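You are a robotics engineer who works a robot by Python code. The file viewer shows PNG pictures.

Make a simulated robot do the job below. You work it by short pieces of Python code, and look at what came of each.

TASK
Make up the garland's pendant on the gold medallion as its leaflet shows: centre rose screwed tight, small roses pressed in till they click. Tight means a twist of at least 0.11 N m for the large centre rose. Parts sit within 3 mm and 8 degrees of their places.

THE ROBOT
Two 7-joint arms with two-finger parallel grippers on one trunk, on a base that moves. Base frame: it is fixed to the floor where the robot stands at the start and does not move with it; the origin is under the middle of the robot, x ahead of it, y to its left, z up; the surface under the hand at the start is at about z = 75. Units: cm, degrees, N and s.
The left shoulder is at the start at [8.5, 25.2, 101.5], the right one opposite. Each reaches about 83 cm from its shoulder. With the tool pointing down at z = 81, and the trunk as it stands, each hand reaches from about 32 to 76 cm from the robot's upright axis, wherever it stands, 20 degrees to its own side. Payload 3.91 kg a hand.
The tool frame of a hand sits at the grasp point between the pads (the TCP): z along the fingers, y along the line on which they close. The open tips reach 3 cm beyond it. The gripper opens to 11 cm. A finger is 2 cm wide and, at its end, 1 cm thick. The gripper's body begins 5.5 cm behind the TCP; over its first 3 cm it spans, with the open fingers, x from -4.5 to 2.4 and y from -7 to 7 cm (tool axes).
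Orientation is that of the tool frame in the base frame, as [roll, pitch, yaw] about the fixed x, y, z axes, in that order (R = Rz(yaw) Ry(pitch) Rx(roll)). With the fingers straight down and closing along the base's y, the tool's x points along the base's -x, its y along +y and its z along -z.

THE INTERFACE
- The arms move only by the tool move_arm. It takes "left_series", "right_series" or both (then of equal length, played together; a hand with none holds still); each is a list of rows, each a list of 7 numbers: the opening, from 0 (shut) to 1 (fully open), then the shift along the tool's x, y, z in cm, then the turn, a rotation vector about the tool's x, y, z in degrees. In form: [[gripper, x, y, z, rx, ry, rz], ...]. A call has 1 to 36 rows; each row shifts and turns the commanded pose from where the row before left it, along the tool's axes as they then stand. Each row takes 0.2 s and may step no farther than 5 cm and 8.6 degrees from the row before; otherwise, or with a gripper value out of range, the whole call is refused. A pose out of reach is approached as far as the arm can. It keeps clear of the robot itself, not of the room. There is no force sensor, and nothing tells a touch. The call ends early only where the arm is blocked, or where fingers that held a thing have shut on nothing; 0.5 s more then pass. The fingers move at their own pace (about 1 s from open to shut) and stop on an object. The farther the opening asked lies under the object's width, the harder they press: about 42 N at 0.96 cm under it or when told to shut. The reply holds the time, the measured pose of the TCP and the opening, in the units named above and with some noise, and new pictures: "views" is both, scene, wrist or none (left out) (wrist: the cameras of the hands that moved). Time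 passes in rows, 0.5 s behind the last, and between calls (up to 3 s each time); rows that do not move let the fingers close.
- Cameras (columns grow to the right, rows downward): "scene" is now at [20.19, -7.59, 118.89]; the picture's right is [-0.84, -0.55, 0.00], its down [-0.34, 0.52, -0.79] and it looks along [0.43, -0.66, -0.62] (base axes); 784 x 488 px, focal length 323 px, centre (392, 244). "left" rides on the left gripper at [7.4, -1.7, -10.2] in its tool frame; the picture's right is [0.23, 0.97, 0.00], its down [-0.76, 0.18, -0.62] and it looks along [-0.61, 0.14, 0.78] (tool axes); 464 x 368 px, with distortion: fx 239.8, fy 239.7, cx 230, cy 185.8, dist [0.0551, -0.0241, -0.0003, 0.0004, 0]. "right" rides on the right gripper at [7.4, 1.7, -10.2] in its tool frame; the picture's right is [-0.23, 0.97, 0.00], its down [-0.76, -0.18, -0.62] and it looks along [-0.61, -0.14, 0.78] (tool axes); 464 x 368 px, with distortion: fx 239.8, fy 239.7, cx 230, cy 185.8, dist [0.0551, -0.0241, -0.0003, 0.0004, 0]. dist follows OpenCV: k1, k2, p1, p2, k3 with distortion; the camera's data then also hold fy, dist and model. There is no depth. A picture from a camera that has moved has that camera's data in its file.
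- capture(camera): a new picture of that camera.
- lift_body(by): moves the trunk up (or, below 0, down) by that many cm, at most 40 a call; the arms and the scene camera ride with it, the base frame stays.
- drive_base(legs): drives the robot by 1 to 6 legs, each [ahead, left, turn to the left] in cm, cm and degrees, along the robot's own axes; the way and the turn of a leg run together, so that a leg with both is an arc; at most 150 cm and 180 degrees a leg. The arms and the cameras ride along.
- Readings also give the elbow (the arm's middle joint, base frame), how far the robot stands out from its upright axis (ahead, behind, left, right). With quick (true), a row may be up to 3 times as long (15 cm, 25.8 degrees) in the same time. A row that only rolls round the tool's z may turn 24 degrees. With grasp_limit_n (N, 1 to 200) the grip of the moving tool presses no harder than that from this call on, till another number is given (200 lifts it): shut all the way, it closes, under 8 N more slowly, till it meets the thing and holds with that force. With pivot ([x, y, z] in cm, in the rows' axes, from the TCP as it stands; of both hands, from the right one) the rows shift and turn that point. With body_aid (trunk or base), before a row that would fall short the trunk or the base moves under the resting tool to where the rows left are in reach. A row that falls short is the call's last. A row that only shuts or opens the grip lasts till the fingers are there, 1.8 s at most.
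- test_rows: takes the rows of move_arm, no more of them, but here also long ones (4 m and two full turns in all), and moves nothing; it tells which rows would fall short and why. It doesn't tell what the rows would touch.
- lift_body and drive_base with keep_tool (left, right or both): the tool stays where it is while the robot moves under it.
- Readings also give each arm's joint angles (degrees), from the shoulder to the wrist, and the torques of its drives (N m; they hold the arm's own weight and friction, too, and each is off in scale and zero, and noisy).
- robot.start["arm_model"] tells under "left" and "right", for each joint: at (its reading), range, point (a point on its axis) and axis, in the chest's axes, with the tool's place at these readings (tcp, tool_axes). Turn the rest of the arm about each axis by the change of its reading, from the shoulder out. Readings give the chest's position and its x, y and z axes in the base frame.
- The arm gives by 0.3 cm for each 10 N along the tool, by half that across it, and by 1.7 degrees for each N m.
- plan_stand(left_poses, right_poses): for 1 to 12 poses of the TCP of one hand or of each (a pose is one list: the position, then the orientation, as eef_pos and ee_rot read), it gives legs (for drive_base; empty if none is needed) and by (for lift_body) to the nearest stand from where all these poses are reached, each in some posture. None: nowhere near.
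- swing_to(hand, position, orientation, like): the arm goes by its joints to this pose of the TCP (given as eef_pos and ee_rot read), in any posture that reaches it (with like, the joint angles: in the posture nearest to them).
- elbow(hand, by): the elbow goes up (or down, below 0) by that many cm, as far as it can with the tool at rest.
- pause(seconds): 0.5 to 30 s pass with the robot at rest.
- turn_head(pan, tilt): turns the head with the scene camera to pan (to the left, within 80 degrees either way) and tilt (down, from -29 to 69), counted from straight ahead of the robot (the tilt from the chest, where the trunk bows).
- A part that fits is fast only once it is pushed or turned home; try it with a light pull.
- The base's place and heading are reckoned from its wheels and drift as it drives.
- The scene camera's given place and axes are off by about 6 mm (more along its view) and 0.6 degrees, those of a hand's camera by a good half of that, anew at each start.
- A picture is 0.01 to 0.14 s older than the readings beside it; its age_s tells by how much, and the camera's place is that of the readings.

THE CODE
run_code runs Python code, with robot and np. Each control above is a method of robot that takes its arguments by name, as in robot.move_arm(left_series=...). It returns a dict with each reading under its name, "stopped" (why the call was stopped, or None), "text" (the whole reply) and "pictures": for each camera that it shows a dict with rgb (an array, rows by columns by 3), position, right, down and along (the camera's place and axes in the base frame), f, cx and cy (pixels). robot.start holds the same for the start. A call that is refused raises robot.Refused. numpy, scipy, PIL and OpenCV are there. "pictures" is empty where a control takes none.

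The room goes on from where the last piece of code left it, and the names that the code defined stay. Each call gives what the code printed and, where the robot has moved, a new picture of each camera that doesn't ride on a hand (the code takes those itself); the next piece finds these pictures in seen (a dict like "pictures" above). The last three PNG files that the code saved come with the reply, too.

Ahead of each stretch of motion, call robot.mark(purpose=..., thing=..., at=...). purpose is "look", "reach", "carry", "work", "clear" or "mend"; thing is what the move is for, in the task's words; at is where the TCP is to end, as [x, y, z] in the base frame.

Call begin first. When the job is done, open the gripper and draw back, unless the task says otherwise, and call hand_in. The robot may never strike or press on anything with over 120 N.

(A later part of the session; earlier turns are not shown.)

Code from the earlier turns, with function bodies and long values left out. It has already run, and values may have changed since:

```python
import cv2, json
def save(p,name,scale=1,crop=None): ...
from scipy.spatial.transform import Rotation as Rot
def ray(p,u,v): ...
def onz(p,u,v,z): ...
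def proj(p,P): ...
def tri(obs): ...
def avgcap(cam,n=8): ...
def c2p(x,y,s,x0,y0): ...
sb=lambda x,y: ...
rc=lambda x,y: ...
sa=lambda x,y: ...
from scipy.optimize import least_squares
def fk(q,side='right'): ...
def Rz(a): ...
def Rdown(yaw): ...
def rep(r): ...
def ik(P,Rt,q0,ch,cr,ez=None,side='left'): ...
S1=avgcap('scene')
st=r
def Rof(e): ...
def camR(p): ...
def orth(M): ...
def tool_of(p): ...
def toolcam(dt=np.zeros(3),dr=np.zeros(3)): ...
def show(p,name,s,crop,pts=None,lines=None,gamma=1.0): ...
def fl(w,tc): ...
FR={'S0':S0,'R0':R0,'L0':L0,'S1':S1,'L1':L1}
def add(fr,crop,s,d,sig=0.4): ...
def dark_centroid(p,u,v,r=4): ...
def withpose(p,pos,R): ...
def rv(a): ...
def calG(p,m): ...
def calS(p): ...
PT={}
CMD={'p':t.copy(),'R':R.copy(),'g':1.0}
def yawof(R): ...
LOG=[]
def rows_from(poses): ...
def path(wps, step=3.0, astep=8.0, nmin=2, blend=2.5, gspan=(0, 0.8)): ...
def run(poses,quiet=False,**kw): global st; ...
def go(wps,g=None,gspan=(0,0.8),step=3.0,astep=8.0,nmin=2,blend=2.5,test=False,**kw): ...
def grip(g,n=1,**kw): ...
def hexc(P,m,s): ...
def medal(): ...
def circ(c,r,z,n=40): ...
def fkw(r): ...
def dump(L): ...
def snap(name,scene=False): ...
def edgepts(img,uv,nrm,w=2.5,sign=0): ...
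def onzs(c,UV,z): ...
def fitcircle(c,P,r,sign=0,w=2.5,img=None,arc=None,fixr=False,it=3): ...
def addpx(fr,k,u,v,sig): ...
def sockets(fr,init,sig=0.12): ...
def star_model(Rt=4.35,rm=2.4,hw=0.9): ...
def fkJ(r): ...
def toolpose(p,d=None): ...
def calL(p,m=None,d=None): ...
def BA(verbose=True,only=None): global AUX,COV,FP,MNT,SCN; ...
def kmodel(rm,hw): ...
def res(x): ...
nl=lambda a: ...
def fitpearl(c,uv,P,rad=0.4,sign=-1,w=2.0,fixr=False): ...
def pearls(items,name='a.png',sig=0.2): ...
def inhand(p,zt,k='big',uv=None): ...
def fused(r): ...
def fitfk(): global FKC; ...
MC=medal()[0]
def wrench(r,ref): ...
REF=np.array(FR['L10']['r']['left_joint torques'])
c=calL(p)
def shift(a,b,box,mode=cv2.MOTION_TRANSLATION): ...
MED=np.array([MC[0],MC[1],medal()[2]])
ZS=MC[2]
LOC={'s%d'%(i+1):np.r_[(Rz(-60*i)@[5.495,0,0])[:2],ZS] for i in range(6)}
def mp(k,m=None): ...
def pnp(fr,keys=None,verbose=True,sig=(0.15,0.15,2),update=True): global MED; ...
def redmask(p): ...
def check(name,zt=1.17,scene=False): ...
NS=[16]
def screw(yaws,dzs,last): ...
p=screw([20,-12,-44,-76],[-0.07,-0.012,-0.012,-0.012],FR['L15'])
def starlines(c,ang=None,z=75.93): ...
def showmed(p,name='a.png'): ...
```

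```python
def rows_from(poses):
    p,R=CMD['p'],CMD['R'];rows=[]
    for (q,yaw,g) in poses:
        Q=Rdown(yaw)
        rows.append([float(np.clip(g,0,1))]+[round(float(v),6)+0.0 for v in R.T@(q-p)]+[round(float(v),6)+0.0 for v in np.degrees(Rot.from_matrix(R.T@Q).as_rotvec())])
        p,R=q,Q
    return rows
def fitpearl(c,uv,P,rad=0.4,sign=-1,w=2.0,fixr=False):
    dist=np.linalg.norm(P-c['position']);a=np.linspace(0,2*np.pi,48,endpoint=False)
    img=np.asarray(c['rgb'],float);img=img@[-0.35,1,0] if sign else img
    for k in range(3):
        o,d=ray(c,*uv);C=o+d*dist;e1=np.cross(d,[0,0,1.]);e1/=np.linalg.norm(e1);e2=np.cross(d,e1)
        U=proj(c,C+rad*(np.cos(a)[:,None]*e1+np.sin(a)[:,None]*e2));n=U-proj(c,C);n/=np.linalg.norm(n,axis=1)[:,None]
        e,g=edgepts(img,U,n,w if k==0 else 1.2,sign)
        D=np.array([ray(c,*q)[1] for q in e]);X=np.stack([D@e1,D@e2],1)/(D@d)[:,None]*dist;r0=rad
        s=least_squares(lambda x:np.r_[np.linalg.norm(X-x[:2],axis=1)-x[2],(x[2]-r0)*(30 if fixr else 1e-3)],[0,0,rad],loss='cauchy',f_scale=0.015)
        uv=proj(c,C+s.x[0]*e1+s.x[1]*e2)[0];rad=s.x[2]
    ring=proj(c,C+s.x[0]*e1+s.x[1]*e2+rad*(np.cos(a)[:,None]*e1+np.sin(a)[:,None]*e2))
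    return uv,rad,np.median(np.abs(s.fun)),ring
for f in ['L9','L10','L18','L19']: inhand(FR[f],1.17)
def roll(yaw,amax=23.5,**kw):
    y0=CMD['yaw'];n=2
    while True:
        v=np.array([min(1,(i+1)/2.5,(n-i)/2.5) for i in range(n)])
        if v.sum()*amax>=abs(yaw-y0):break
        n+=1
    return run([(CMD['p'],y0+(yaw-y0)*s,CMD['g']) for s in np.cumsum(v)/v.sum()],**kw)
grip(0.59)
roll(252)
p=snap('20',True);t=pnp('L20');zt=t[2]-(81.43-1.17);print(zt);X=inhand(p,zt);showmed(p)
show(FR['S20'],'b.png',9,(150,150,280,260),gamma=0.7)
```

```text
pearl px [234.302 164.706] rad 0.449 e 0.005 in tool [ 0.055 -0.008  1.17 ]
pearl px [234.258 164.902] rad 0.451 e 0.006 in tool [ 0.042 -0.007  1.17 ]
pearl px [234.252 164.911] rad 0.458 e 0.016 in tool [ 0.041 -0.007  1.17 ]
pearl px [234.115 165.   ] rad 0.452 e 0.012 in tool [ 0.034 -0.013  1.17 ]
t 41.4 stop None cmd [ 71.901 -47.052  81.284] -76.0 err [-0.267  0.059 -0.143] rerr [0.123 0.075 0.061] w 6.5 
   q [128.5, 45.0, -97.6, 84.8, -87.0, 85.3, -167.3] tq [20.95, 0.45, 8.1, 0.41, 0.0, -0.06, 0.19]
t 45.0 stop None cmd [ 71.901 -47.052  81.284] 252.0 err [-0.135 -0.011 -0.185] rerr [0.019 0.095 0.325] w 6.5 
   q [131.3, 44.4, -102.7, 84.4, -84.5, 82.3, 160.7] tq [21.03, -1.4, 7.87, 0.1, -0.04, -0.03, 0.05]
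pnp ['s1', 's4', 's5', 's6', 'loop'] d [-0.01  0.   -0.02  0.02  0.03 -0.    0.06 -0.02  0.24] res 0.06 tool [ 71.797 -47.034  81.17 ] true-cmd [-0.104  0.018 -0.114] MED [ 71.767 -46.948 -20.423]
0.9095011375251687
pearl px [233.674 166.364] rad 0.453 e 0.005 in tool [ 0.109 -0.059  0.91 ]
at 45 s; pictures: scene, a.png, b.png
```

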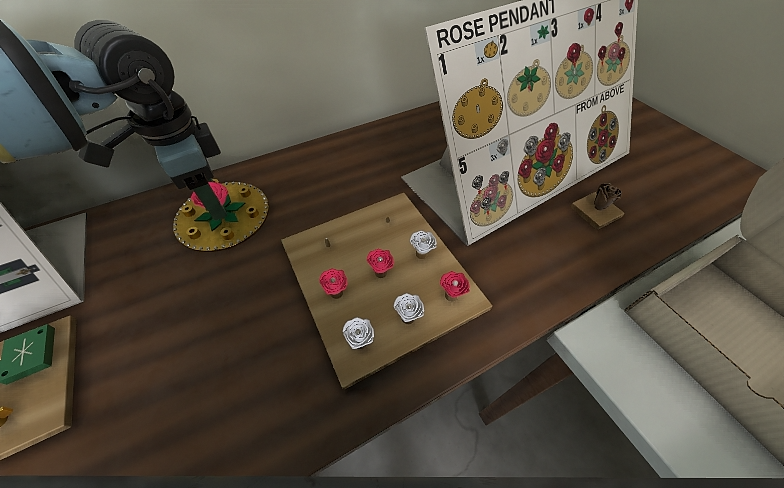

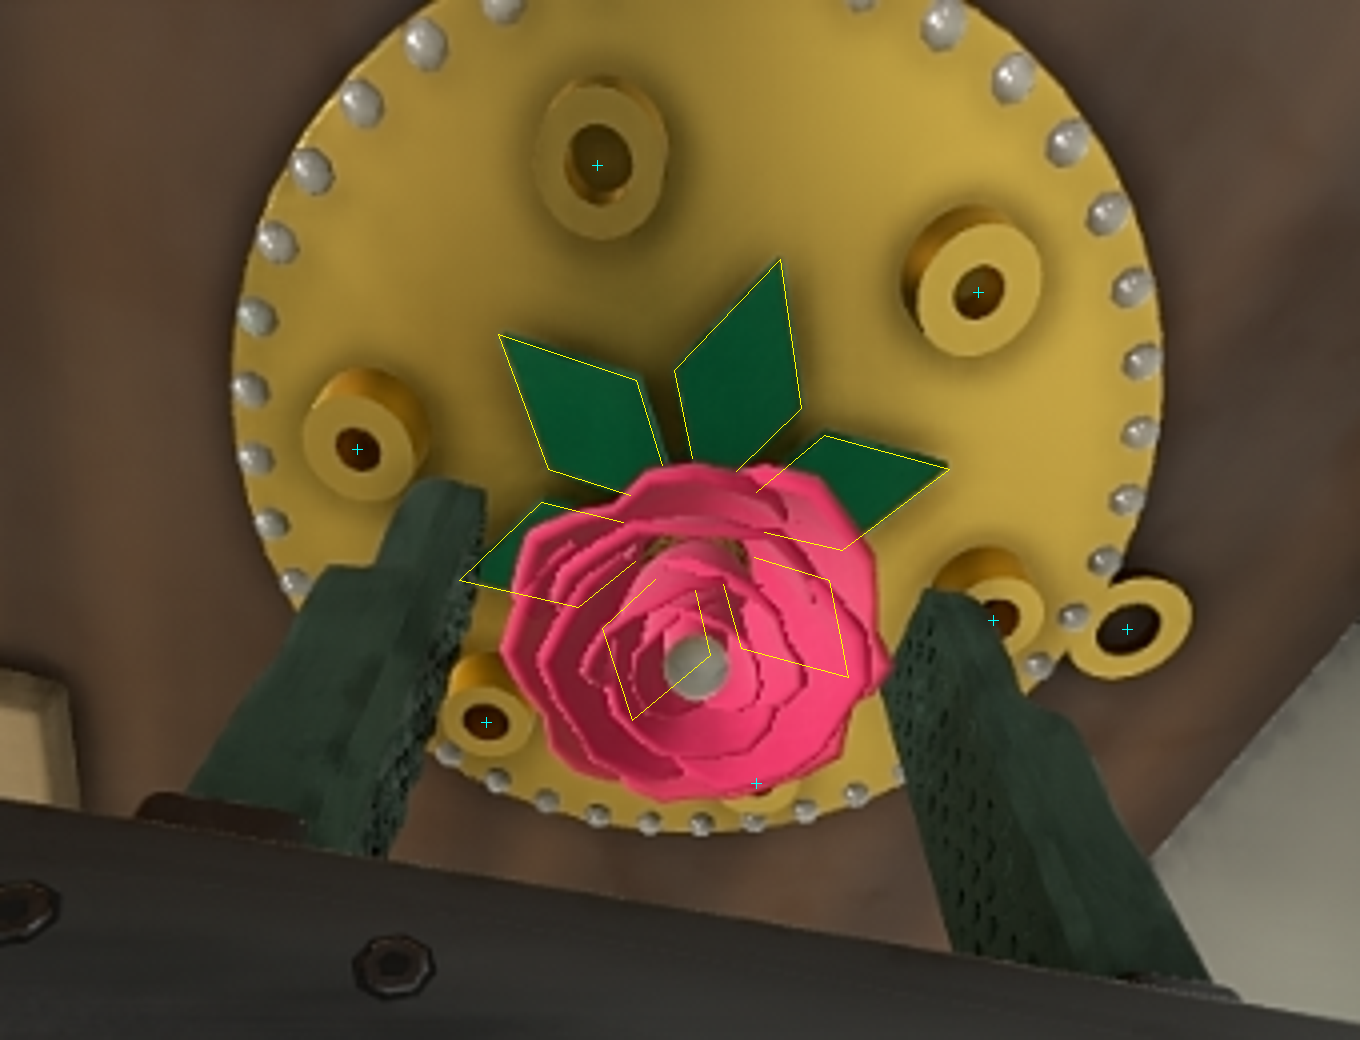

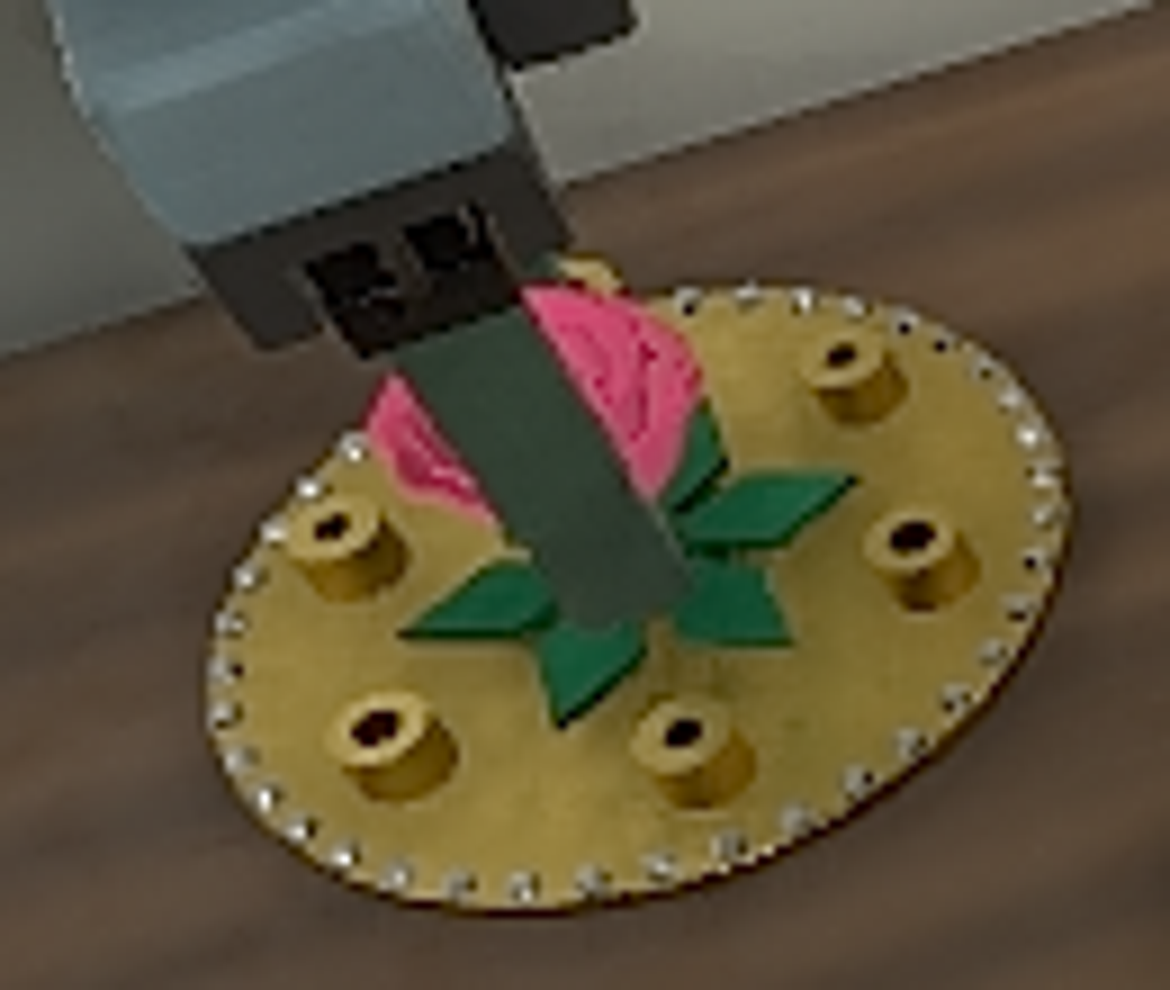

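```python
run([(CMD['p']+[-0.01,0.09,0],252,0.52),(CMD['p']+[-0.01,0.09,0],252,0.25)],grasp_limit_n=14)
ZT=0.91
def check(name,zt=None,scene=False):
    zt=ZT
    p=snap(name,scene);t=pnp('L'+name);X=inhand(p,zt);print('nut',t+toolpose(p)[1]@[X[0],X[1],zt+4.07]-mp('stud'),wrench(st,REF));return p
p=check('21');NS[0]=22
p=screw([252-33*i for i in range(1,11)],[-0.35]+[-0.011]*9,p)
showmed(p)
```

```text
t 46.6 stop None cmd [ 71.891 -46.962  81.284] 252 err [-0.164  0.114 -0.111] rerr [-0.021  0.015  0.142] w 5.22 
   q [131.3, 44.6, -102.7, 84.7, -84.6, 82.4, 160.7] tq [21.09, -0.57, 7.86, -0.14, -0.02, -0.03, 0.1]
pnp ['s1', 's4', 's5', 's6', 'loop'] d [ 0.   -0.    0.02  0.01  0.04  0.   -0.02  0.01 -0.09] res 0.1 tool [ 71.767 -46.885  81.193] true-cmd [-0.123  0.077 -0.091] MED [ 71.751 -46.937 -20.512]
pearl px [233.921 168.224] rad 0.454 e 0.006 in tool [-0.007 -0.017  0.91 ]
nut [-0.006  0.055 -1.096] (array([ 0.3, -0.2, -0.1]), np.float64(-0.01))
--- yaw 219 j7 127.5 tq7 0.06 w 5.22
pnp ['s1', 's5', 's6', 'loop'] d [ 0.   -0.    0.    0.03  0.05  0.   -0.02  0.01 -0.12] res 0.16 tool [ 71.768 -46.879  81.168] true-cmd [-0.122  0.083  0.234] MED [ 71.731 -46.927 -20.63 ]
pearl px [233.943 168.284] rad 0.449 e 0.006 in tool [-0.011 -0.014  0.91 ]
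nut [ 0.012  0.04  -1.121] (array([ 1.7, -1.1,  5.5]), np.float64(-0.05))
rose change px 108
--- yaw 186 j7 94.5 tq7 0.05 w 5.22
pnp ['s1', 's2', 's5', 's6', 'loop'] d [-0.   -0.    0.02  0.02  0.1   0.    0.04  0.03 -0.02] res 0.22000000000000003 tool [ 71.829 -46.888  81.157] true-cmd [-0.062  0.075  0.234] MED [ 71.772 -46.9   -20.653]
pearl px [233.886 168.288] rad 0.449 e 0.006 in tool [-0.012 -0.017  0.91 ]
nut [ 0.03   0.025 -1.131] (array([ 1.7, -0.1,  5.8]), np.float64(-0.06))
rose change px 122
--- yaw 153 j7 61.7 tq7 0.07 w 5.22
pnp ['s1', 's2', 's6'] d [ 0.    0.01  0.01 -0.    0.    0.   -0.03 -0.06 -0.07] res 0.04 tool [ 71.798 -46.969  81.164] true-cmd [-0.093 -0.007  0.252] MED [ 71.742 -46.958 -20.727]
pearl px [233.93  168.205] rad 0.446 e 0.006 in tool [-0.006 -0.016  0.91 ]
nut [ 0.066 -0.011 -1.125] (array([ 0.2, -2.2,  5. ]), np.float64(-0.04))
rose change px 148
STOP
at 50 s; pictures: scene, a.png
```

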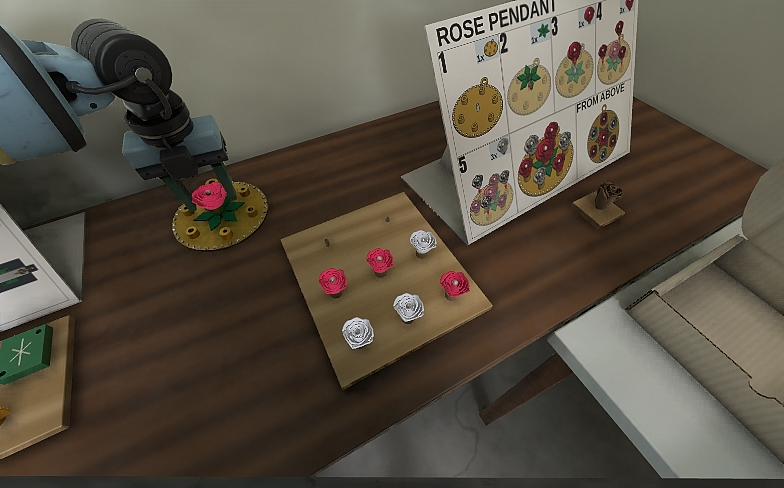

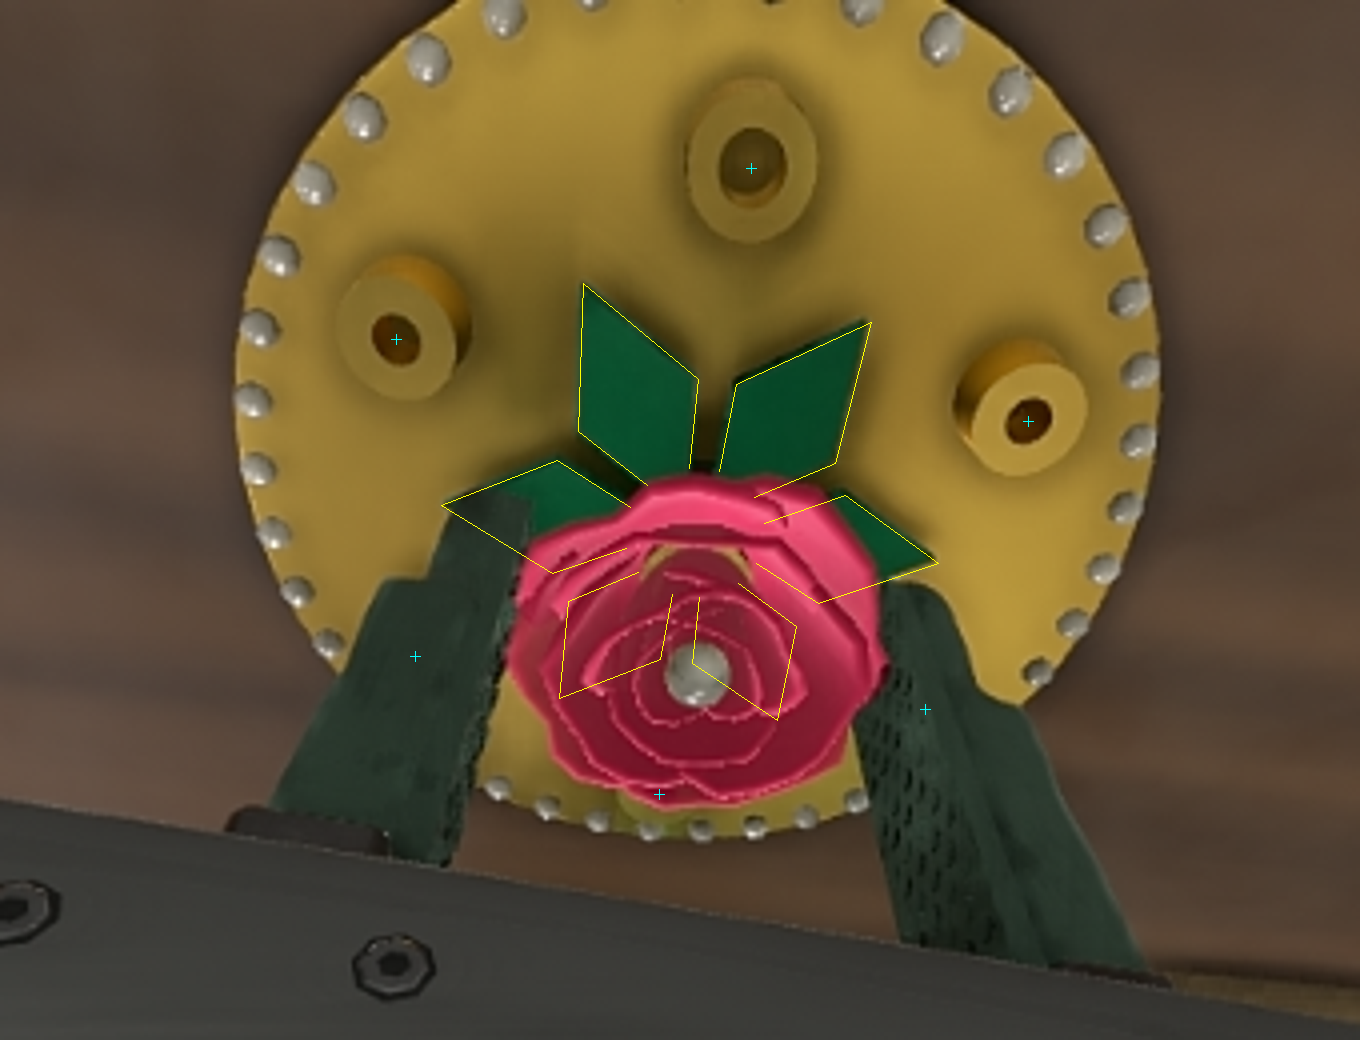

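```python
def screw(yaws,dzs,last):
    for y,dz in zip(yaws,dzs):
        n=int(np.ceil(abs(y-CMD['yaw'])/8.5));p0=CMD['p'].copy();y0=CMD['yaw']
        run([(p0+[0,0,dz*min(1,(i+1)/2)],y0+(y-y0)*(i+1)/n,CMD['g']) for i in range(n)],quiet=True)
        print('--- yaw',y,'j7',st['left_joint angles'][6],'tq7',st['left_joint torques'][6],'w',st['left_grip_width'])
        p=check(str(NS[0]));NS[0]+=1
        ch=(redmask(p)^redmask(last)).sum();print('rose change px',ch);last=p
        if len(p['used'])<2 or abs(p['dm'][2])>1.2 or st['left_joint torques'][6]<-0.03 or ch>260: print('STOP');break
    return p
p=screw([153-32.7*i for i in range(1,8)],[-0.1]+[-0.011]*6,p)
showmed(p)
```

```text
--- yaw 120.3 j7 28.5 tq7 0.11 w 5.22
pnp ['s1', 's2', 's3', 's6'] d [-0.    0.    0.01  0.    0.   -0.    0.04 -0.02  0.04] res 0.02 tool [ 71.825 -47.022  81.144] true-cmd [-0.066 -0.06   0.332] MED [ 71.785 -46.974 -20.691]
pearl px [233.853 168.311] rad 0.449 e 0.006 in tool [-0.014 -0.019  0.91 ]
nut [ 0.038 -0.026 -1.145] (array([0.1, 1.3, 7.1]), np.float64(0.0))
rose change px 124
--- yaw 87.6 j7 -3.9 tq7 0.08 w 5.22
pnp ['s1', 's2', 's3', 'loop'] d [ 0.   -0.    0.05  0.02  0.01  0.   -0.    0.03 -0.06] res 0.19 tool [ 71.784 -47.003  81.129] true-cmd [-0.106 -0.041  0.328] MED [ 71.782 -46.947 -20.754]
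pearl px [233.895 168.349] rad 0.449 e 0.005 in tool [-0.016 -0.016  0.91 ]
nut [ 0.01  -0.049 -1.16 ] (array([ 0.3, -1.8,  7. ]), np.float64(-0.03))
rose change px 135
--- yaw 54.89999999999999 j7 -36.9 tq7 0.07 w 5.22
pnp ['s1', 's2', 's3', 's4', 'loop'] d [ 0.01  0.    0.06  0.05 -0.01  0.   -0.06 -0.03 -0.38] res 0.19 tool [ 71.689 -47.022  81.114] true-cmd [-0.202 -0.06   0.324] MED [ 71.718 -46.978 -21.136]
pearl px [233.893 168.419] rad 0.446 e 0.006 in tool [-0.02  -0.015  0.91 ]
nut [-0.022 -0.053 -1.176] (array([-2.1,  0.4,  7.5]), np.float64(-0.04))
rose change px 111
--- yaw 22.19999999999999 j7 -69.5 tq7 0.07 w 5.22
pnp ['s2', 's3', 's4'] d [ 0.01 -0.01 -0.01  0.   -0.   -0.   -0.05  0.09  0.19] res 0.06 tool [ 71.623 -46.907  81.11 ] true-cmd [-0.268  0.055  0.331] MED [ 71.673 -46.884 -20.943]
pearl px [233.798 168.448] rad 0.449 e 0.007 in tool [-0.023 -0.02   0.91 ]
nut [-0.042 -0.045 -1.179] (array([-2. , -0.4,  7.1]), np.float64(-0.04))
rose change px 104
--- yaw -10.5 j7 -102.2 tq7 0.07 w 5.22
pnp ['s2', 's3', 's4', 's5'] d [ 0.   -0.    0.01 -0.01  0.   -0.   -0.03  0.01  0.1 ] res 0.06999999999999999 tool [ 71.59  -46.864  81.101] true-cmd [-0.3    0.098  0.333] MED [ 71.647 -46.877 -20.841]
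pearl px [233.897 168.494] rad 0.45 e 0.01 in tool [-0.025 -0.014  0.91 ]
nut [-0.059 -0.007 -1.188] (array([-3.1,  1.2,  7. ]), np.float64(-0.04))
rose change px 91
--- yaw -43.20000000000002 j7 -134.7 tq7 0.08 w 5.22
pnp ['s3', 's4', 's5', 's6'] d [ 0.   -0.01  0.01 -0.01  0.01  0.   -0.    0.06 -0.02] res 0.04 tool [ 71.6   -46.774  81.08 ] true-cmd [-0.29   0.188  0.323] MED [ 71.644 -46.814 -20.857]
pearl px [234.18  168.336] rad 0.461 e 0.006 in tool [-0.011 -0.001  0.91 ]
nut [-0.039  0.032 -1.209] (array([-1.4,  0.5,  8.9]), np.float64(-0.03))
rose change px 101
--- yaw -75.90000000000003 j7 -167.5 tq7 0.13 w 5.22
pnp ['s4', 's5', 's6'] d [ 0.    0.    0.    0.   -0.    0.   -0.04 -0.02 -0.05] res 0.03 tool [ 71.575 -46.771  81.081] true-cmd [-0.316  0.192  0.335] MED [ 71.601 -46.833 -20.905]
pearl px [233.931 168.386] rad 0.458 e 0.007 in tool [-0.018 -0.014  0.91 ]
nut [-0.034  0.035 -1.208] (array([0.1, 0.9, 7.6]), np.float64(0.02))
rose change px 85
at 58 s; pictures: scene, a.png
```

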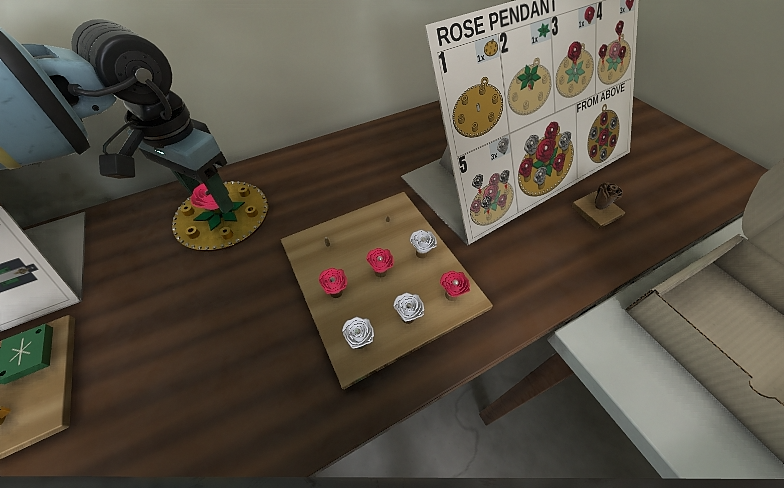

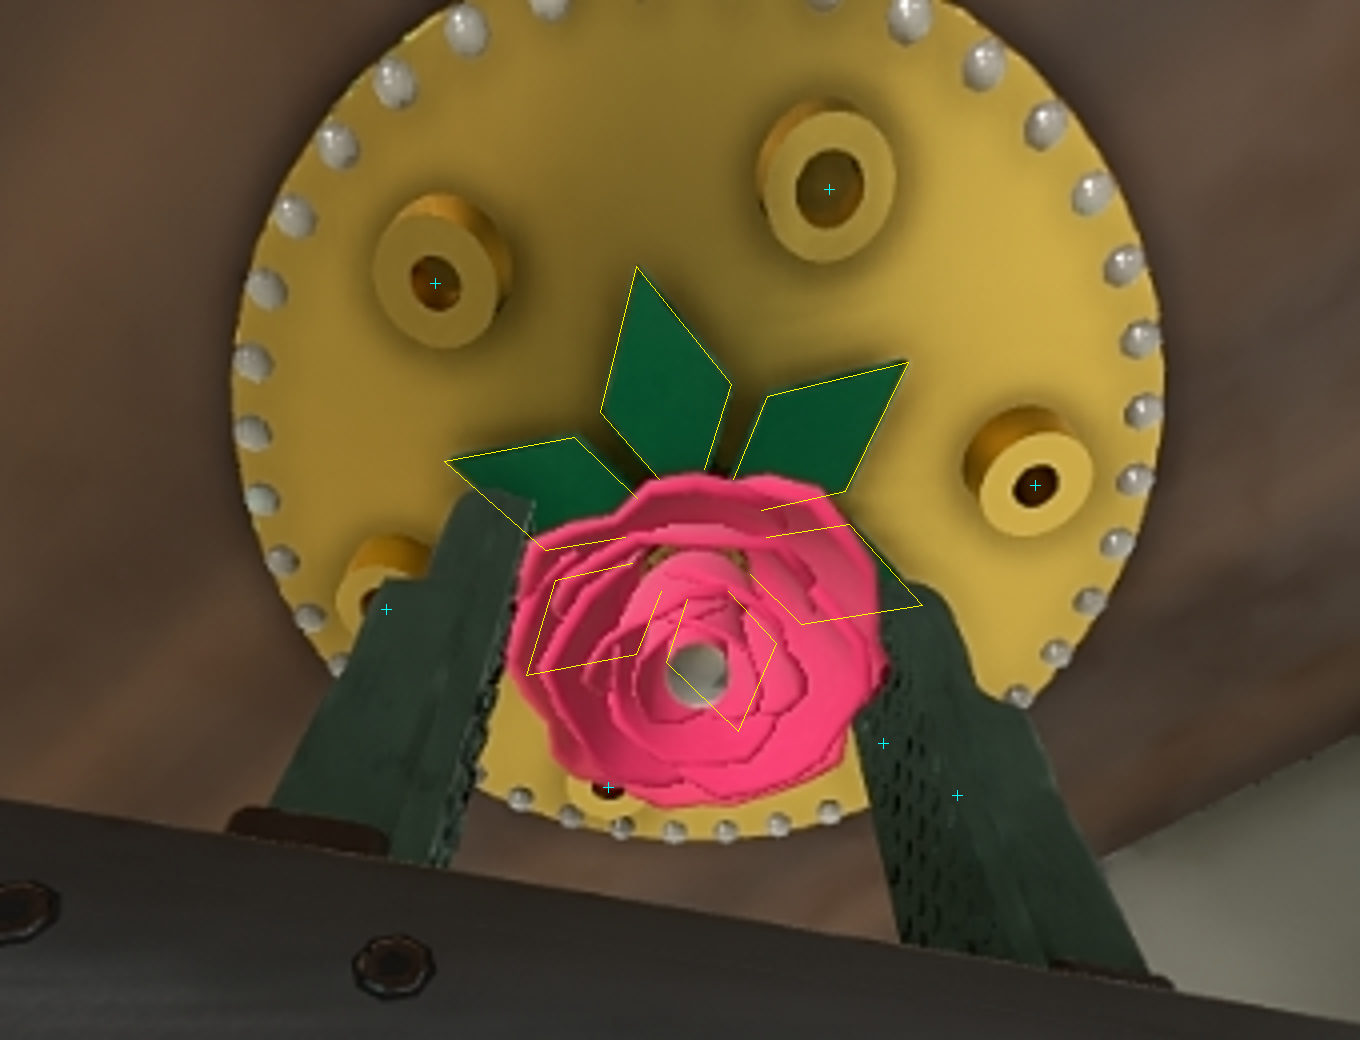

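```python
def regrip(name,yaw=252,lift=0.44,N=14):
    global ZT
    zp=toolpose(FR['L%d'%(NS[0]-1)])[0][2]-ZT
    b=CMD['p']+[0,0,lift]
    run([(b,CMD['yaw'],CMD['g']),(b,CMD['yaw'],0.59)])
    roll(yaw)
    p=snap(name+'a');t=pnp('L'+name+'a');ZT=t[2]-zp;X=inhand(p,ZT);d=toolpose(p)[1]@[X[0],X[1]+0.012,0];d[2]=0;print('ZT',ZT,'centre by',d)
    assert np.linalg.norm(d)<0.4
    run([(CMD['p']+0.8*d,yaw,0.52),(CMD['p']+0.8*d,yaw,0.25)],grasp_limit_n=N)
    return check(name+'b')
p=regrip('r2')
p=screw([252-32.8*i for i in range(1,11)],[-0.45]+[-0.011]*9,p)
showmed(p)
```

```text
t 58.3 stop None cmd [ 71.891 -46.962  81.186] -75.9 err [-0.288  0.067 -0.071] rerr [-0.071  0.059 -0.322] w 6.53 
   q [128.6, 45.2, -98.1, 85.1, -87.0, 84.6, -167.5] tq [21.07, 0.33, 8.1, 0.38, -0.04, 0.05, 0.13]
t 61.9 stop None cmd [ 71.891 -46.962  81.186] 252.0 err [-0.157  0.095 -0.111] rerr [-0.118 -0.064  0.246] w 6.53 
   q [133.2, 44.6, -104.6, 85.2, -83.5, 81.6, 160.7] tq [20.65, -0.45, 7.98, -0.5, -0.03, -0.06, 0.07]
pnp ['s1', 's4', 's5', 's6', 'loop'] d [-0.01  0.01  0.04  0.03  0.06 -0.    0.13 -0.06  0.14] res 0.13 tool [ 71.723 -46.86   81.079] true-cmd [-0.168  0.102 -0.107] MED [ 71.729 -46.892 -20.767]
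pearl px [234.477 167.981] rad 0.445 e 0.006 in tool [0.017 0.009 0.908]
ZT 0.9079449072140591 centre by [0.025 0.01  0.   ]
t 63.4 stop None cmd [ 71.91  -46.954  81.186] 252 err [-0.265  0.014 -0.151] rerr [-0.113 -0.006 -0.268] w 5.19 
   q [133.2, 44.7, -104.5, 85.2, -83.5, 81.7, 160.2] tq [21.22, -1.08, 7.96, -0.25, 0.0, -0.01, 0.11]
pnp ['s1', 's4', 's5', 's6', 'loop'] d [-0.   -0.   -0.01  0.02  0.06 -0.    0.02  0.02  0.08] res 0.15 tool [ 71.767 -46.834  81.077] true-cmd [-0.144  0.12  -0.109] MED [ 71.753 -46.874 -20.692]
pearl px [234.001 168.094] rad 0.448 e 0.01 in tool [ 0.003 -0.015  0.908]
nut [-0.002  0.04  -1.21 ] (array([ 0.4, -0.2, -0.4]), np.float64(0.0))
--- yaw 219.2 j7 127.5 tq7 0.07 w 5.19
pnp ['s1', 's5', 's6', 'loop'] d [ 0.   -0.01  0.    0.03  0.05  0.   -0.02  0.05 -0.16] res 0.16999999999999998 tool [ 71.763 -46.795  81.057] true-cmd [-0.148  0.159  0.321] MED [ 71.736 -46.824 -20.856]
pearl px [234.005 168.051] rad 0.449 e 0.006 in tool [ 0.006 -0.015  0.908]
nut [ 0.014  0.035 -1.23 ] (array([1. , 1.2, 7.4]), np.float64(-0.04))
rose change px 96
--- yaw 186.4 j7 94.6 tq7 0.08 w 5.19
pnp ['s1', 's2', 's5', 's6', 'loop'] d [-0.    0.    0.04  0.02  0.09 -0.    0.   -0.    0.08] res 0.21000000000000002 tool [ 71.783 -46.825  81.045] true-cmd [-0.128  0.129  0.32 ] MED [ 71.74  -46.826 -20.775]
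pearl px [233.957 168.014] rad 0.45 e 0.006 in tool [ 0.008 -0.018  0.908]
nut [ 0.036  0.02  -1.242] (array([0. , 2.3, 9.6]), np.float64(-0.03))
rose change px 123
--- yaw 153.60000000000002 j7 61.8 tq7 0.07 w 5.19
pnp ['s1', 's2', 's6'] d [ 0.    0.01  0.05 -0.   -0.   -0.   -0.03 -0.06  0.06] res 0.02 tool [ 71.749 -46.907  81.048] true-cmd [-0.161  0.048  0.334] MED [ 71.714 -46.89  -20.719]
pearl px [233.955 167.961] rad 0.448 e 0.006 in tool [ 0.011 -0.019  0.908]
nut [ 0.06  -0.007 -1.239] (array([0.2, 1.7, 7.7]), np.float64(-0.04))
rose change px 151
--- yaw 120.80000000000001 j7 29.3 tq7 0.08 w 5.19
pnp ['s1', 's2', 's3', 's6'] d [-0.    0.01  0.02  0.01 -0.    0.    0.02 -0.05 -0.13] res 0.04 tool [ 71.751 -46.974  81.042] true-cmd [-0.159 -0.019  0.339] MED [ 71.73  -46.94  -20.847]
pearl px [233.969 168.025] rad 0.449 e 0.005 in tool [ 0.007 -0.018  0.908]
nut [ 0.05  -0.042 -1.245] (array([-0.8,  2.2,  7.8]), np.float64(-0.03))
rose change px 131
--- yaw 88.0 j7 -3.6 tq7 0.07 w 5.19
pnp ['s1', 's2', 's3', 'loop'] d [ 0.    0.    0.07  0.02  0.01  0.   -0.02 -0.   -0.03] res 0.19 tool [ 71.709 -46.983  81.02 ] true-cmd [-0.201 -0.028  0.328] MED [ 71.709 -46.945 -20.872]
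pearl px [234.033 168.105] rad 0.449 e 0.005 in tool [ 0.003 -0.013  0.908]
nut [ 0.009 -0.061 -1.267] (array([-1.7, -1.1,  8.9]), np.float64(-0.04))
rose change px 160
--- yaw 55.20000000000002 j7 -36.3 tq7 0.07 w 5.19
pnp ['s1', 's2', 's3', 's4', 'loop'] d [-0.    0.01  0.1   0.05  0.01  0.    0.03 -0.1  -0.14] res 0.2 tool [ 71.714 -47.067  80.998] true-cmd [-0.197 -0.113  0.317] MED [ 71.734 -47.046 -21.011]
pearl px [233.933 168.177] rad 0.448 e 0.006 in tool [-0.003 -0.017  0.908]
nut [-0.014 -0.05  -1.288] (array([ 0.3, -1.3,  9.5]), np.float64(-0.04))
rose change px 98
--- yaw 22.400000000000034 j7 -69.4 tq7 0.05 w 5.19
pnp ['s2', 's3', 's4', 's5'] d [ 0.   -0.    0.15  0.02 -0.01 -0.   -0.    0.03  0.21] res 0.08 tool [ 71.703 -47.027  80.99 ] true-cmd [-0.207 -0.072  0.32 ] MED [ 71.732 -47.012 -20.803]
pearl px [233.928 168.235] rad 0.449 e 0.006 in tool [-0.007 -0.016  0.908]
nut [-0.039 -0.041 -1.297] (array([-1.7,  1. ,  9.2]), np.float64(-0.06))
rose change px 106
--- yaw -10.399999999999977 j7 -101.9 tq7 0.16 w 5.19
pnp ['s2', 's3', 's4', 's5'] d [ 0.01 -0.01  0.13  0.    0.   -0.   -0.05  0.08  0.08] res 0.06 tool [ 71.643 -46.922  80.978] true-cmd [-0.267  0.033  0.319] MED [ 71.685 -46.934 -20.725]
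pearl px [233.926 168.132] rad 0.457 e 0.006 in tool [ 0.    -0.018  0.908]
nut [-0.045 -0.016 -1.309] (array([-1.6,  0.3,  8.9]), np.float64(0.05))
rose change px 100
--- yaw -43.19999999999999 j7 -134.6 tq7 0.05 w 5.19
pnp ['s3', 's4', 's5', 's6'] d [ 0.   -0.    0.13 -0.    0.03  0.   -0.03  0.01 -0.14] res 0.08 tool [ 71.622 -46.894  80.955] true-cmd [-0.288  0.06   0.307] MED [ 71.652 -46.926 -20.867]
pearl px [234.103 167.737] rad 0.474 e 0.011 in tool [ 0.028 -0.015  0.908]
nut [-0.058  0.027 -1.332] (array([-1.4,  0.9,  8.9]), np.float64(-0.06))
rose change px 89
--- yaw -76.0 j7 -167.4 tq7 0.09 w 5.19
pnp ['s4', 's5', 's6'] d [-0.   -0.01  0.11  0.01 -0.01 -0.    0.04  0.05  0.03] res 0.08 tool [ 71.681 -46.829  80.948] true-cmd [-0.23   0.126  0.311] MED [ 71.694 -46.874 -20.832]
pearl px [233.927 168.196] rad 0.455 e 0.006 in tool [-0.004 -0.017  0.908]
nut [-0.031  0.01  -1.339] (array([0.1, 0.6, 9.2]), np.float64(-0.02))
rose change px 96
at 75 s; pictures: scene, a.png
```

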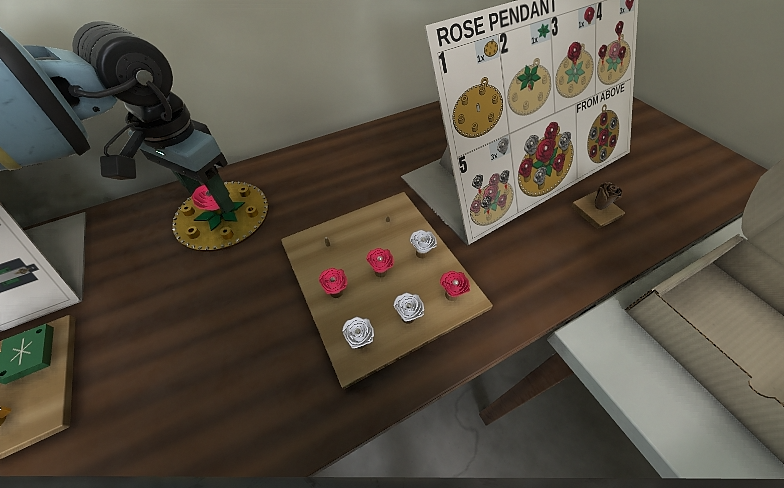

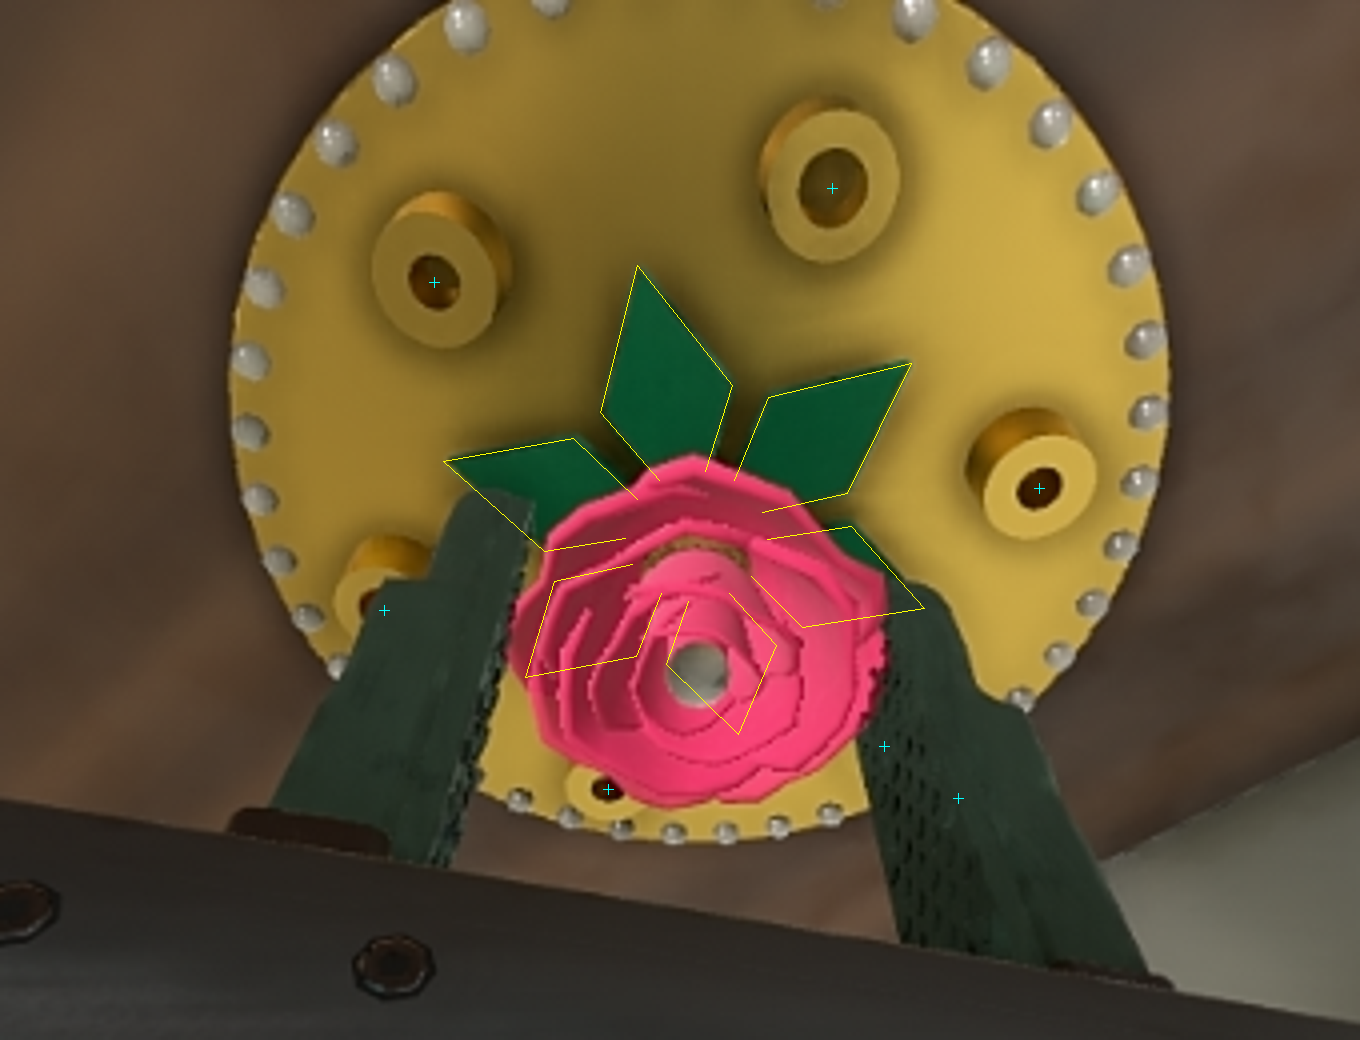

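```python
p=regrip('r3',yaw=240)
p=screw([240-31.6*i for i in range(1,11)],[-0.5]+[-0.011]*9,p)
showmed(p)
```

```text
t 76.3 stop None cmd [ 71.91  -46.954  81.077] -76.0 err [-0.165  0.178 -0.153] rerr [ 0.06   0.32  -0.143] w 6.52 
   q [127.6, 45.1, -96.9, 84.6, -87.3, 85.3, -167.7] tq [21.57, -0.73, 8.09, 0.37, 0.06, 0.05, 0.15]
t 79.9 stop None cmd [ 71.91  -46.954  81.077] 240.0 err [-0.169  0.147 -0.132] rerr [-0.061  0.184 -0.062] w 6.52 
   q [132.7, 44.5, -104.6, 84.9, -83.4, 81.3, 148.2] tq [21.61, -0.51, 7.88, -0.03, -0.08, -0.08, 0.07]
pnp ['s1', 's4', 's5', 's6', 'loop'] d [ 0.    0.01  0.07  0.02  0.06  0.   -0.01 -0.08 -0.01] res 0.13999999999999999 tool [ 71.68  -46.953  80.859] true-cmd [-0.23   0.002 -0.218] MED [ 71.685 -46.958 -20.838]
pearl px [234.437 168.549] rad 0.445 e 0.006 in tool [0.038 0.    0.819]
ZT 0.8190875929917496 centre by [0.03  0.027 0.   ]
t 81.3 stop None cmd [ 71.934 -46.933  81.077] 240 err [-0.189  0.131 -0.25 ] rerr [-0.026  0.357 -0.027] w 5.1 
   q [132.7, 44.7, -104.6, 84.9, -83.4, 81.4, 148.1] tq [21.05, -0.98, 7.73, -0.3, 0.1, 0.02, 0.12]
pnp ['s1', 's4', 's5', 's6', 'loop'] d [-0.   -0.01  0.12 -0.    0.04 -0.    0.04  0.05  0.12] res 0.1 tool [ 71.775 -46.831  80.894] true-cmd [-0.159  0.102 -0.183] MED [ 71.721 -46.904 -20.716]
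pearl px [233.707 169.339] rad 0.448 e 0.006 in tool [-0.021 -0.026  0.819]
nut [-0.008  0.063 -1.304] (array([ 0.9, -0.4, -0. ]), np.float64(0.01))
--- yaw 208.4 j7 116.2 tq7 0.03 w 5.1
pnp ['s1', 's5', 's6', 'loop'] d [-0.01  0.01 -0.    0.03  0.05  0.    0.11 -0.06 -0.08] res 0.2 tool [ 71.902 -46.921  80.872] true-cmd [-0.032  0.012  0.295] MED [ 71.827 -46.964 -20.8  ]
pearl px [233.726 169.305] rad 0.448 e 0.006 in tool [-0.019 -0.026  0.819]
nut [ 0.026  0.058 -1.326] (array([-0.1,  2.2,  9.4]), np.float64(-0.08))
rose change px 124
--- yaw 176.8 j7 85.4 tq7 0.03 w 5.1
pnp ['s1', 's2', 's5', 's6'] d [-0.   -0.    0.09 -0.   -0.    0.    0.02  0.02 -0.06] res 0.03 tool [ 71.931 -46.946  80.88 ] true-cmd [-0.003 -0.013  0.314] MED [ 71.848 -46.946 -20.863]
pearl px [233.815 169.308] rad 0.449 e 0.005 in tool [-0.018 -0.021  0.819]
nut [ 0.085  0.024 -1.318] (array([ 2.1,  0.5, 10. ]), np.float64(-0.08))
rose change px 177
--- yaw 145.2 j7 53.3 tq7 0.03 w 5.1
pnp ['s1', 's2', 's6'] d [-0.    0.    0.07  0.01 -0.01 -0.    0.03 -0.01  0.02] res 0.06999999999999999 tool [ 71.948 -46.998  80.859] true-cmd [ 0.014 -0.066  0.304] MED [ 71.875 -46.952 -20.839]
pearl px [233.751 169.389] rad 0.447 e 0.006 in tool [-0.024 -0.023  0.819]
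nut [ 0.069 -0.014 -1.339] (array([ 1.5, -0.3,  7.1]), np.float64(-0.08))
rose change px 140
--- yaw 113.6 j7 22.2 tq7 -0.27 w 5.09
pnp ['s1', 's2', 's3', 's6'] d [-0.   -0.01  0.1  -0.02  0.01  0.    0.02  0.06 -1.56] res 0.06 tool [ 71.945 -46.969  80.84 ] true-cmd [ 0.011 -0.036  0.296] MED [ 71.9   -46.887 -22.404]
pearl px [233.825 169.602] rad 0.447 e 0.006 in tool [-0.037 -0.016  0.819]
nut [ 0.037 -0.039 -1.358] (array([ 0.1, -1.3,  8.7]), np.float64(-0.38))
rose change px 135
STOP
at 86 s; pictures: scene, a.png
```

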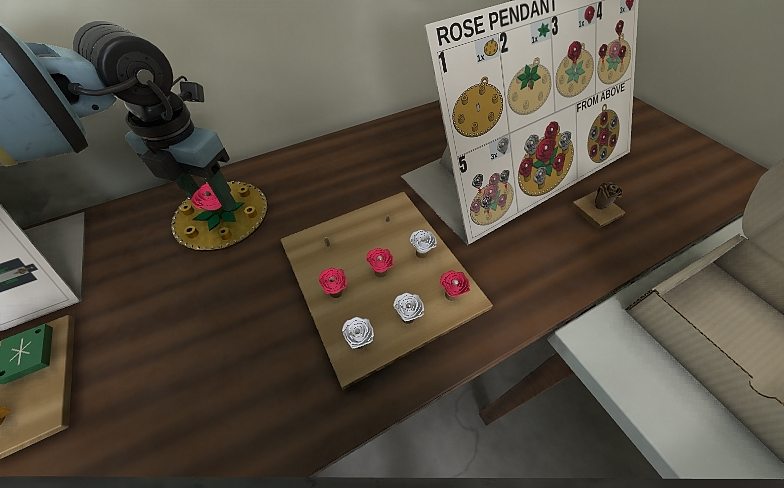

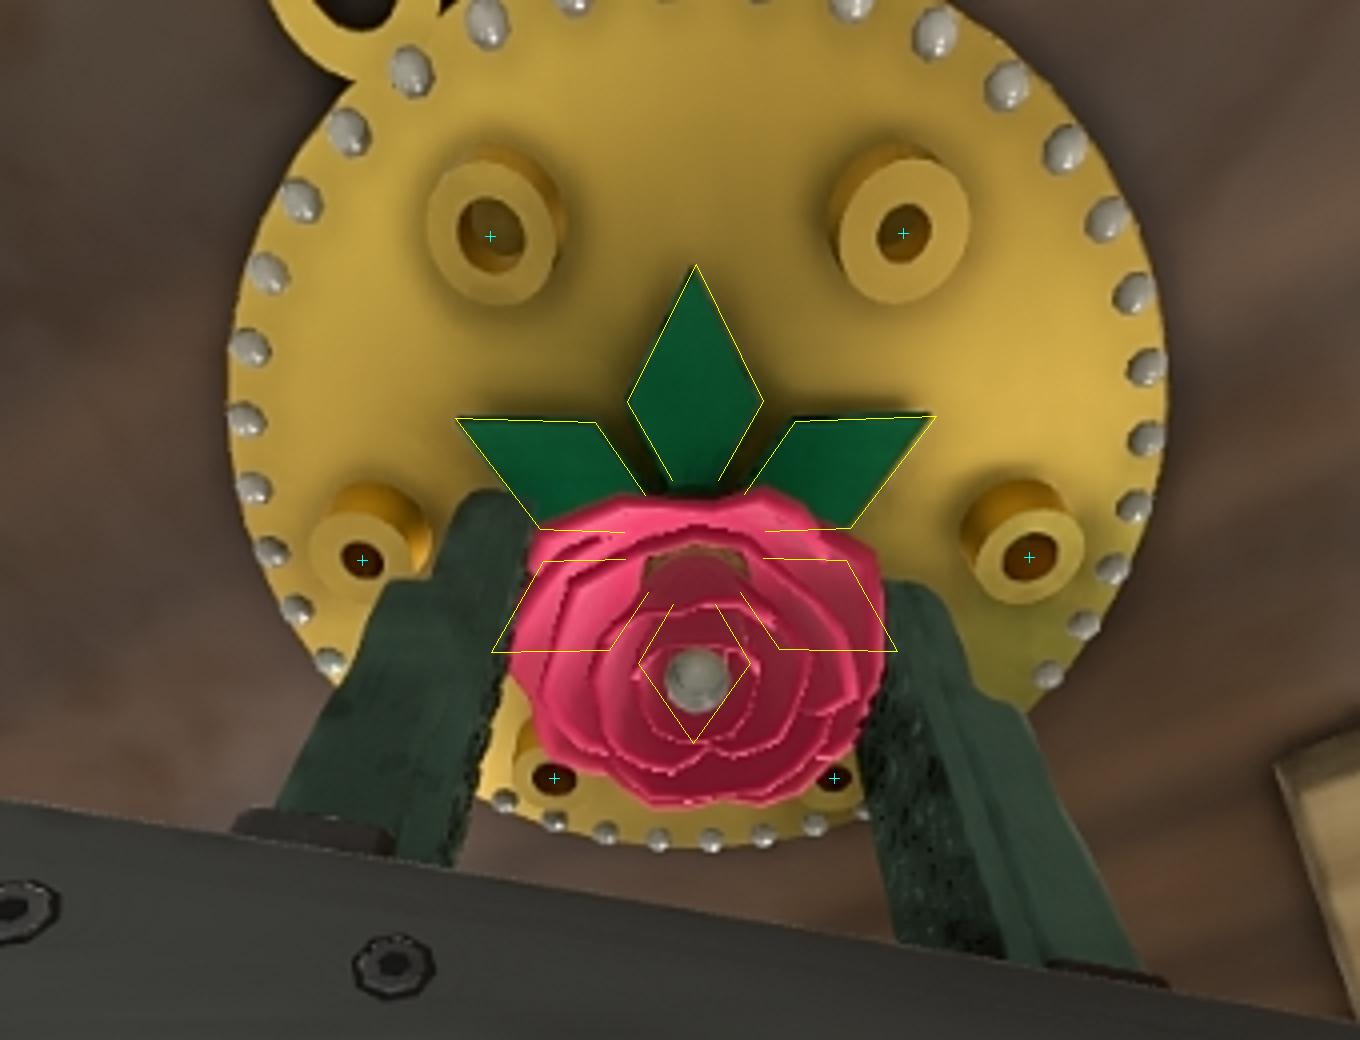

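```python
c=calS(FR['S10']);t,R=toolpose(FR['L10'])
for y in (-1.5,0,1.5):
    o_,d=ray(c,212.5,138);a=R.T@(o_-t);b=R.T@d;print('box',a+b*(y-a[1])/b[1])
robot.mark(purpose='clear',thing='large centre rose',at=[MED[0],MED[1],85.5])
b=CMD['p']+[0,0,0.45]
run([(CMD['p']+[0,0,0.2],CMD['yaw'],0.57),(b,CMD['yaw'],0.57),(b,CMD['yaw'],0.57)])
p=snap('rel');pnp('Lrel');inhand(p,toolpose(p)[0][2]-80.02)
OFF=np.array([-0.17,0.06,-0.07]);ZG=1.5
def reach(k,yaw,up=4.6):
    P=PT[k]+[0,0,ZG]
    robot.mark(purpose='reach',thing='small %s rose on the tray'%('red' if k[0]=='r' else 'white'),at=[float(v) for v in P])
    tg=P-OFF;s=CMD['p'].copy();s[2]=85.6;u=(s-tg)[:2];u/=np.linalg.norm(u)
    W=[(s,None),([tg[0]+0.25*u[0],tg[1]+0.25*u[1],85.6],yaw),(tg,yaw)]
    kw=dict(g=0.5,gspan=(0.3,0.6),step=2.8,astep=8.5,blend=1.7)
    go(W,test=True,**kw);go(W,**kw)
    p=snap(k+'0',True);t,R=toolpose(p);print('tool',t,'zt',t[2]-PT[k][2]);X=inhand(p,t[2]-PT[k][2],k);print('model',R.T@(PT[k]-t))
    return p,X
p,X=reach('rB',85)
show(p,'a.png',4,(60,0,400,260),pts=proj(calL(p),[PT[k] for k in ['rA','rB','rC','wA','wB','wC','peg']]),gamma=0.9)
show(FR['SrB0'],'b.png',9,(150,150,280,260),gamma=0.7)
```

```text
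box [-4.54  -1.5   -6.198]
box [-4.488  0.    -5.302]
box [-4.435  1.5   -4.406]
t 86.6 stop None cmd [ 71.934 -46.933  80.994] 113.6 err [-0.206  0.091 -0.229] rerr [-0.006  0.073 -0.108] w 6.3 
   q [129.9, 45.0, -100.6, 84.9, -85.8, 83.3, 22.0] tq [21.41, -0.1, 7.93, 0.24, 0.03, -0.01, 0.08]
pnp ['s1', 's2', 's3', 's6'] d [ 0.    0.    0.06 -0.01  0.   -0.   -0.02 -0.02  0.02] res 0.04 tool [ 71.885 -46.898  80.731] true-cmd [-0.049  0.035 -0.263] MED [ 71.878 -46.91  -22.385]
pearl px [234.446 169.288] rad 0.447 e 0.005 in tool [ 0.063 -0.007  0.711]
14 every row is in reach
t 89.8 stop None cmd [ 45.443 -49.26   81.245] 85.0 err [-0.108  0.063 -0.108] rerr [0.193 0.101 0.065] w 5.42 
   q [132.7, 27.7, -100.4, 114.9, -86.6, 81.1, 40.5] tq [18.32, -0.14, 7.57, -0.07, -0.1, -0.12, 0.11]
tool [ 45.313 -49.341  80.993] zt 1.3175740014496284
pearl px [234.858 164.843] rad 0.359 e 0.006 in tool [-0.04   0.05   1.318]
model [-0.134  0.05   1.318]
at 90 s; pictures: scene, a.png, b.png
```

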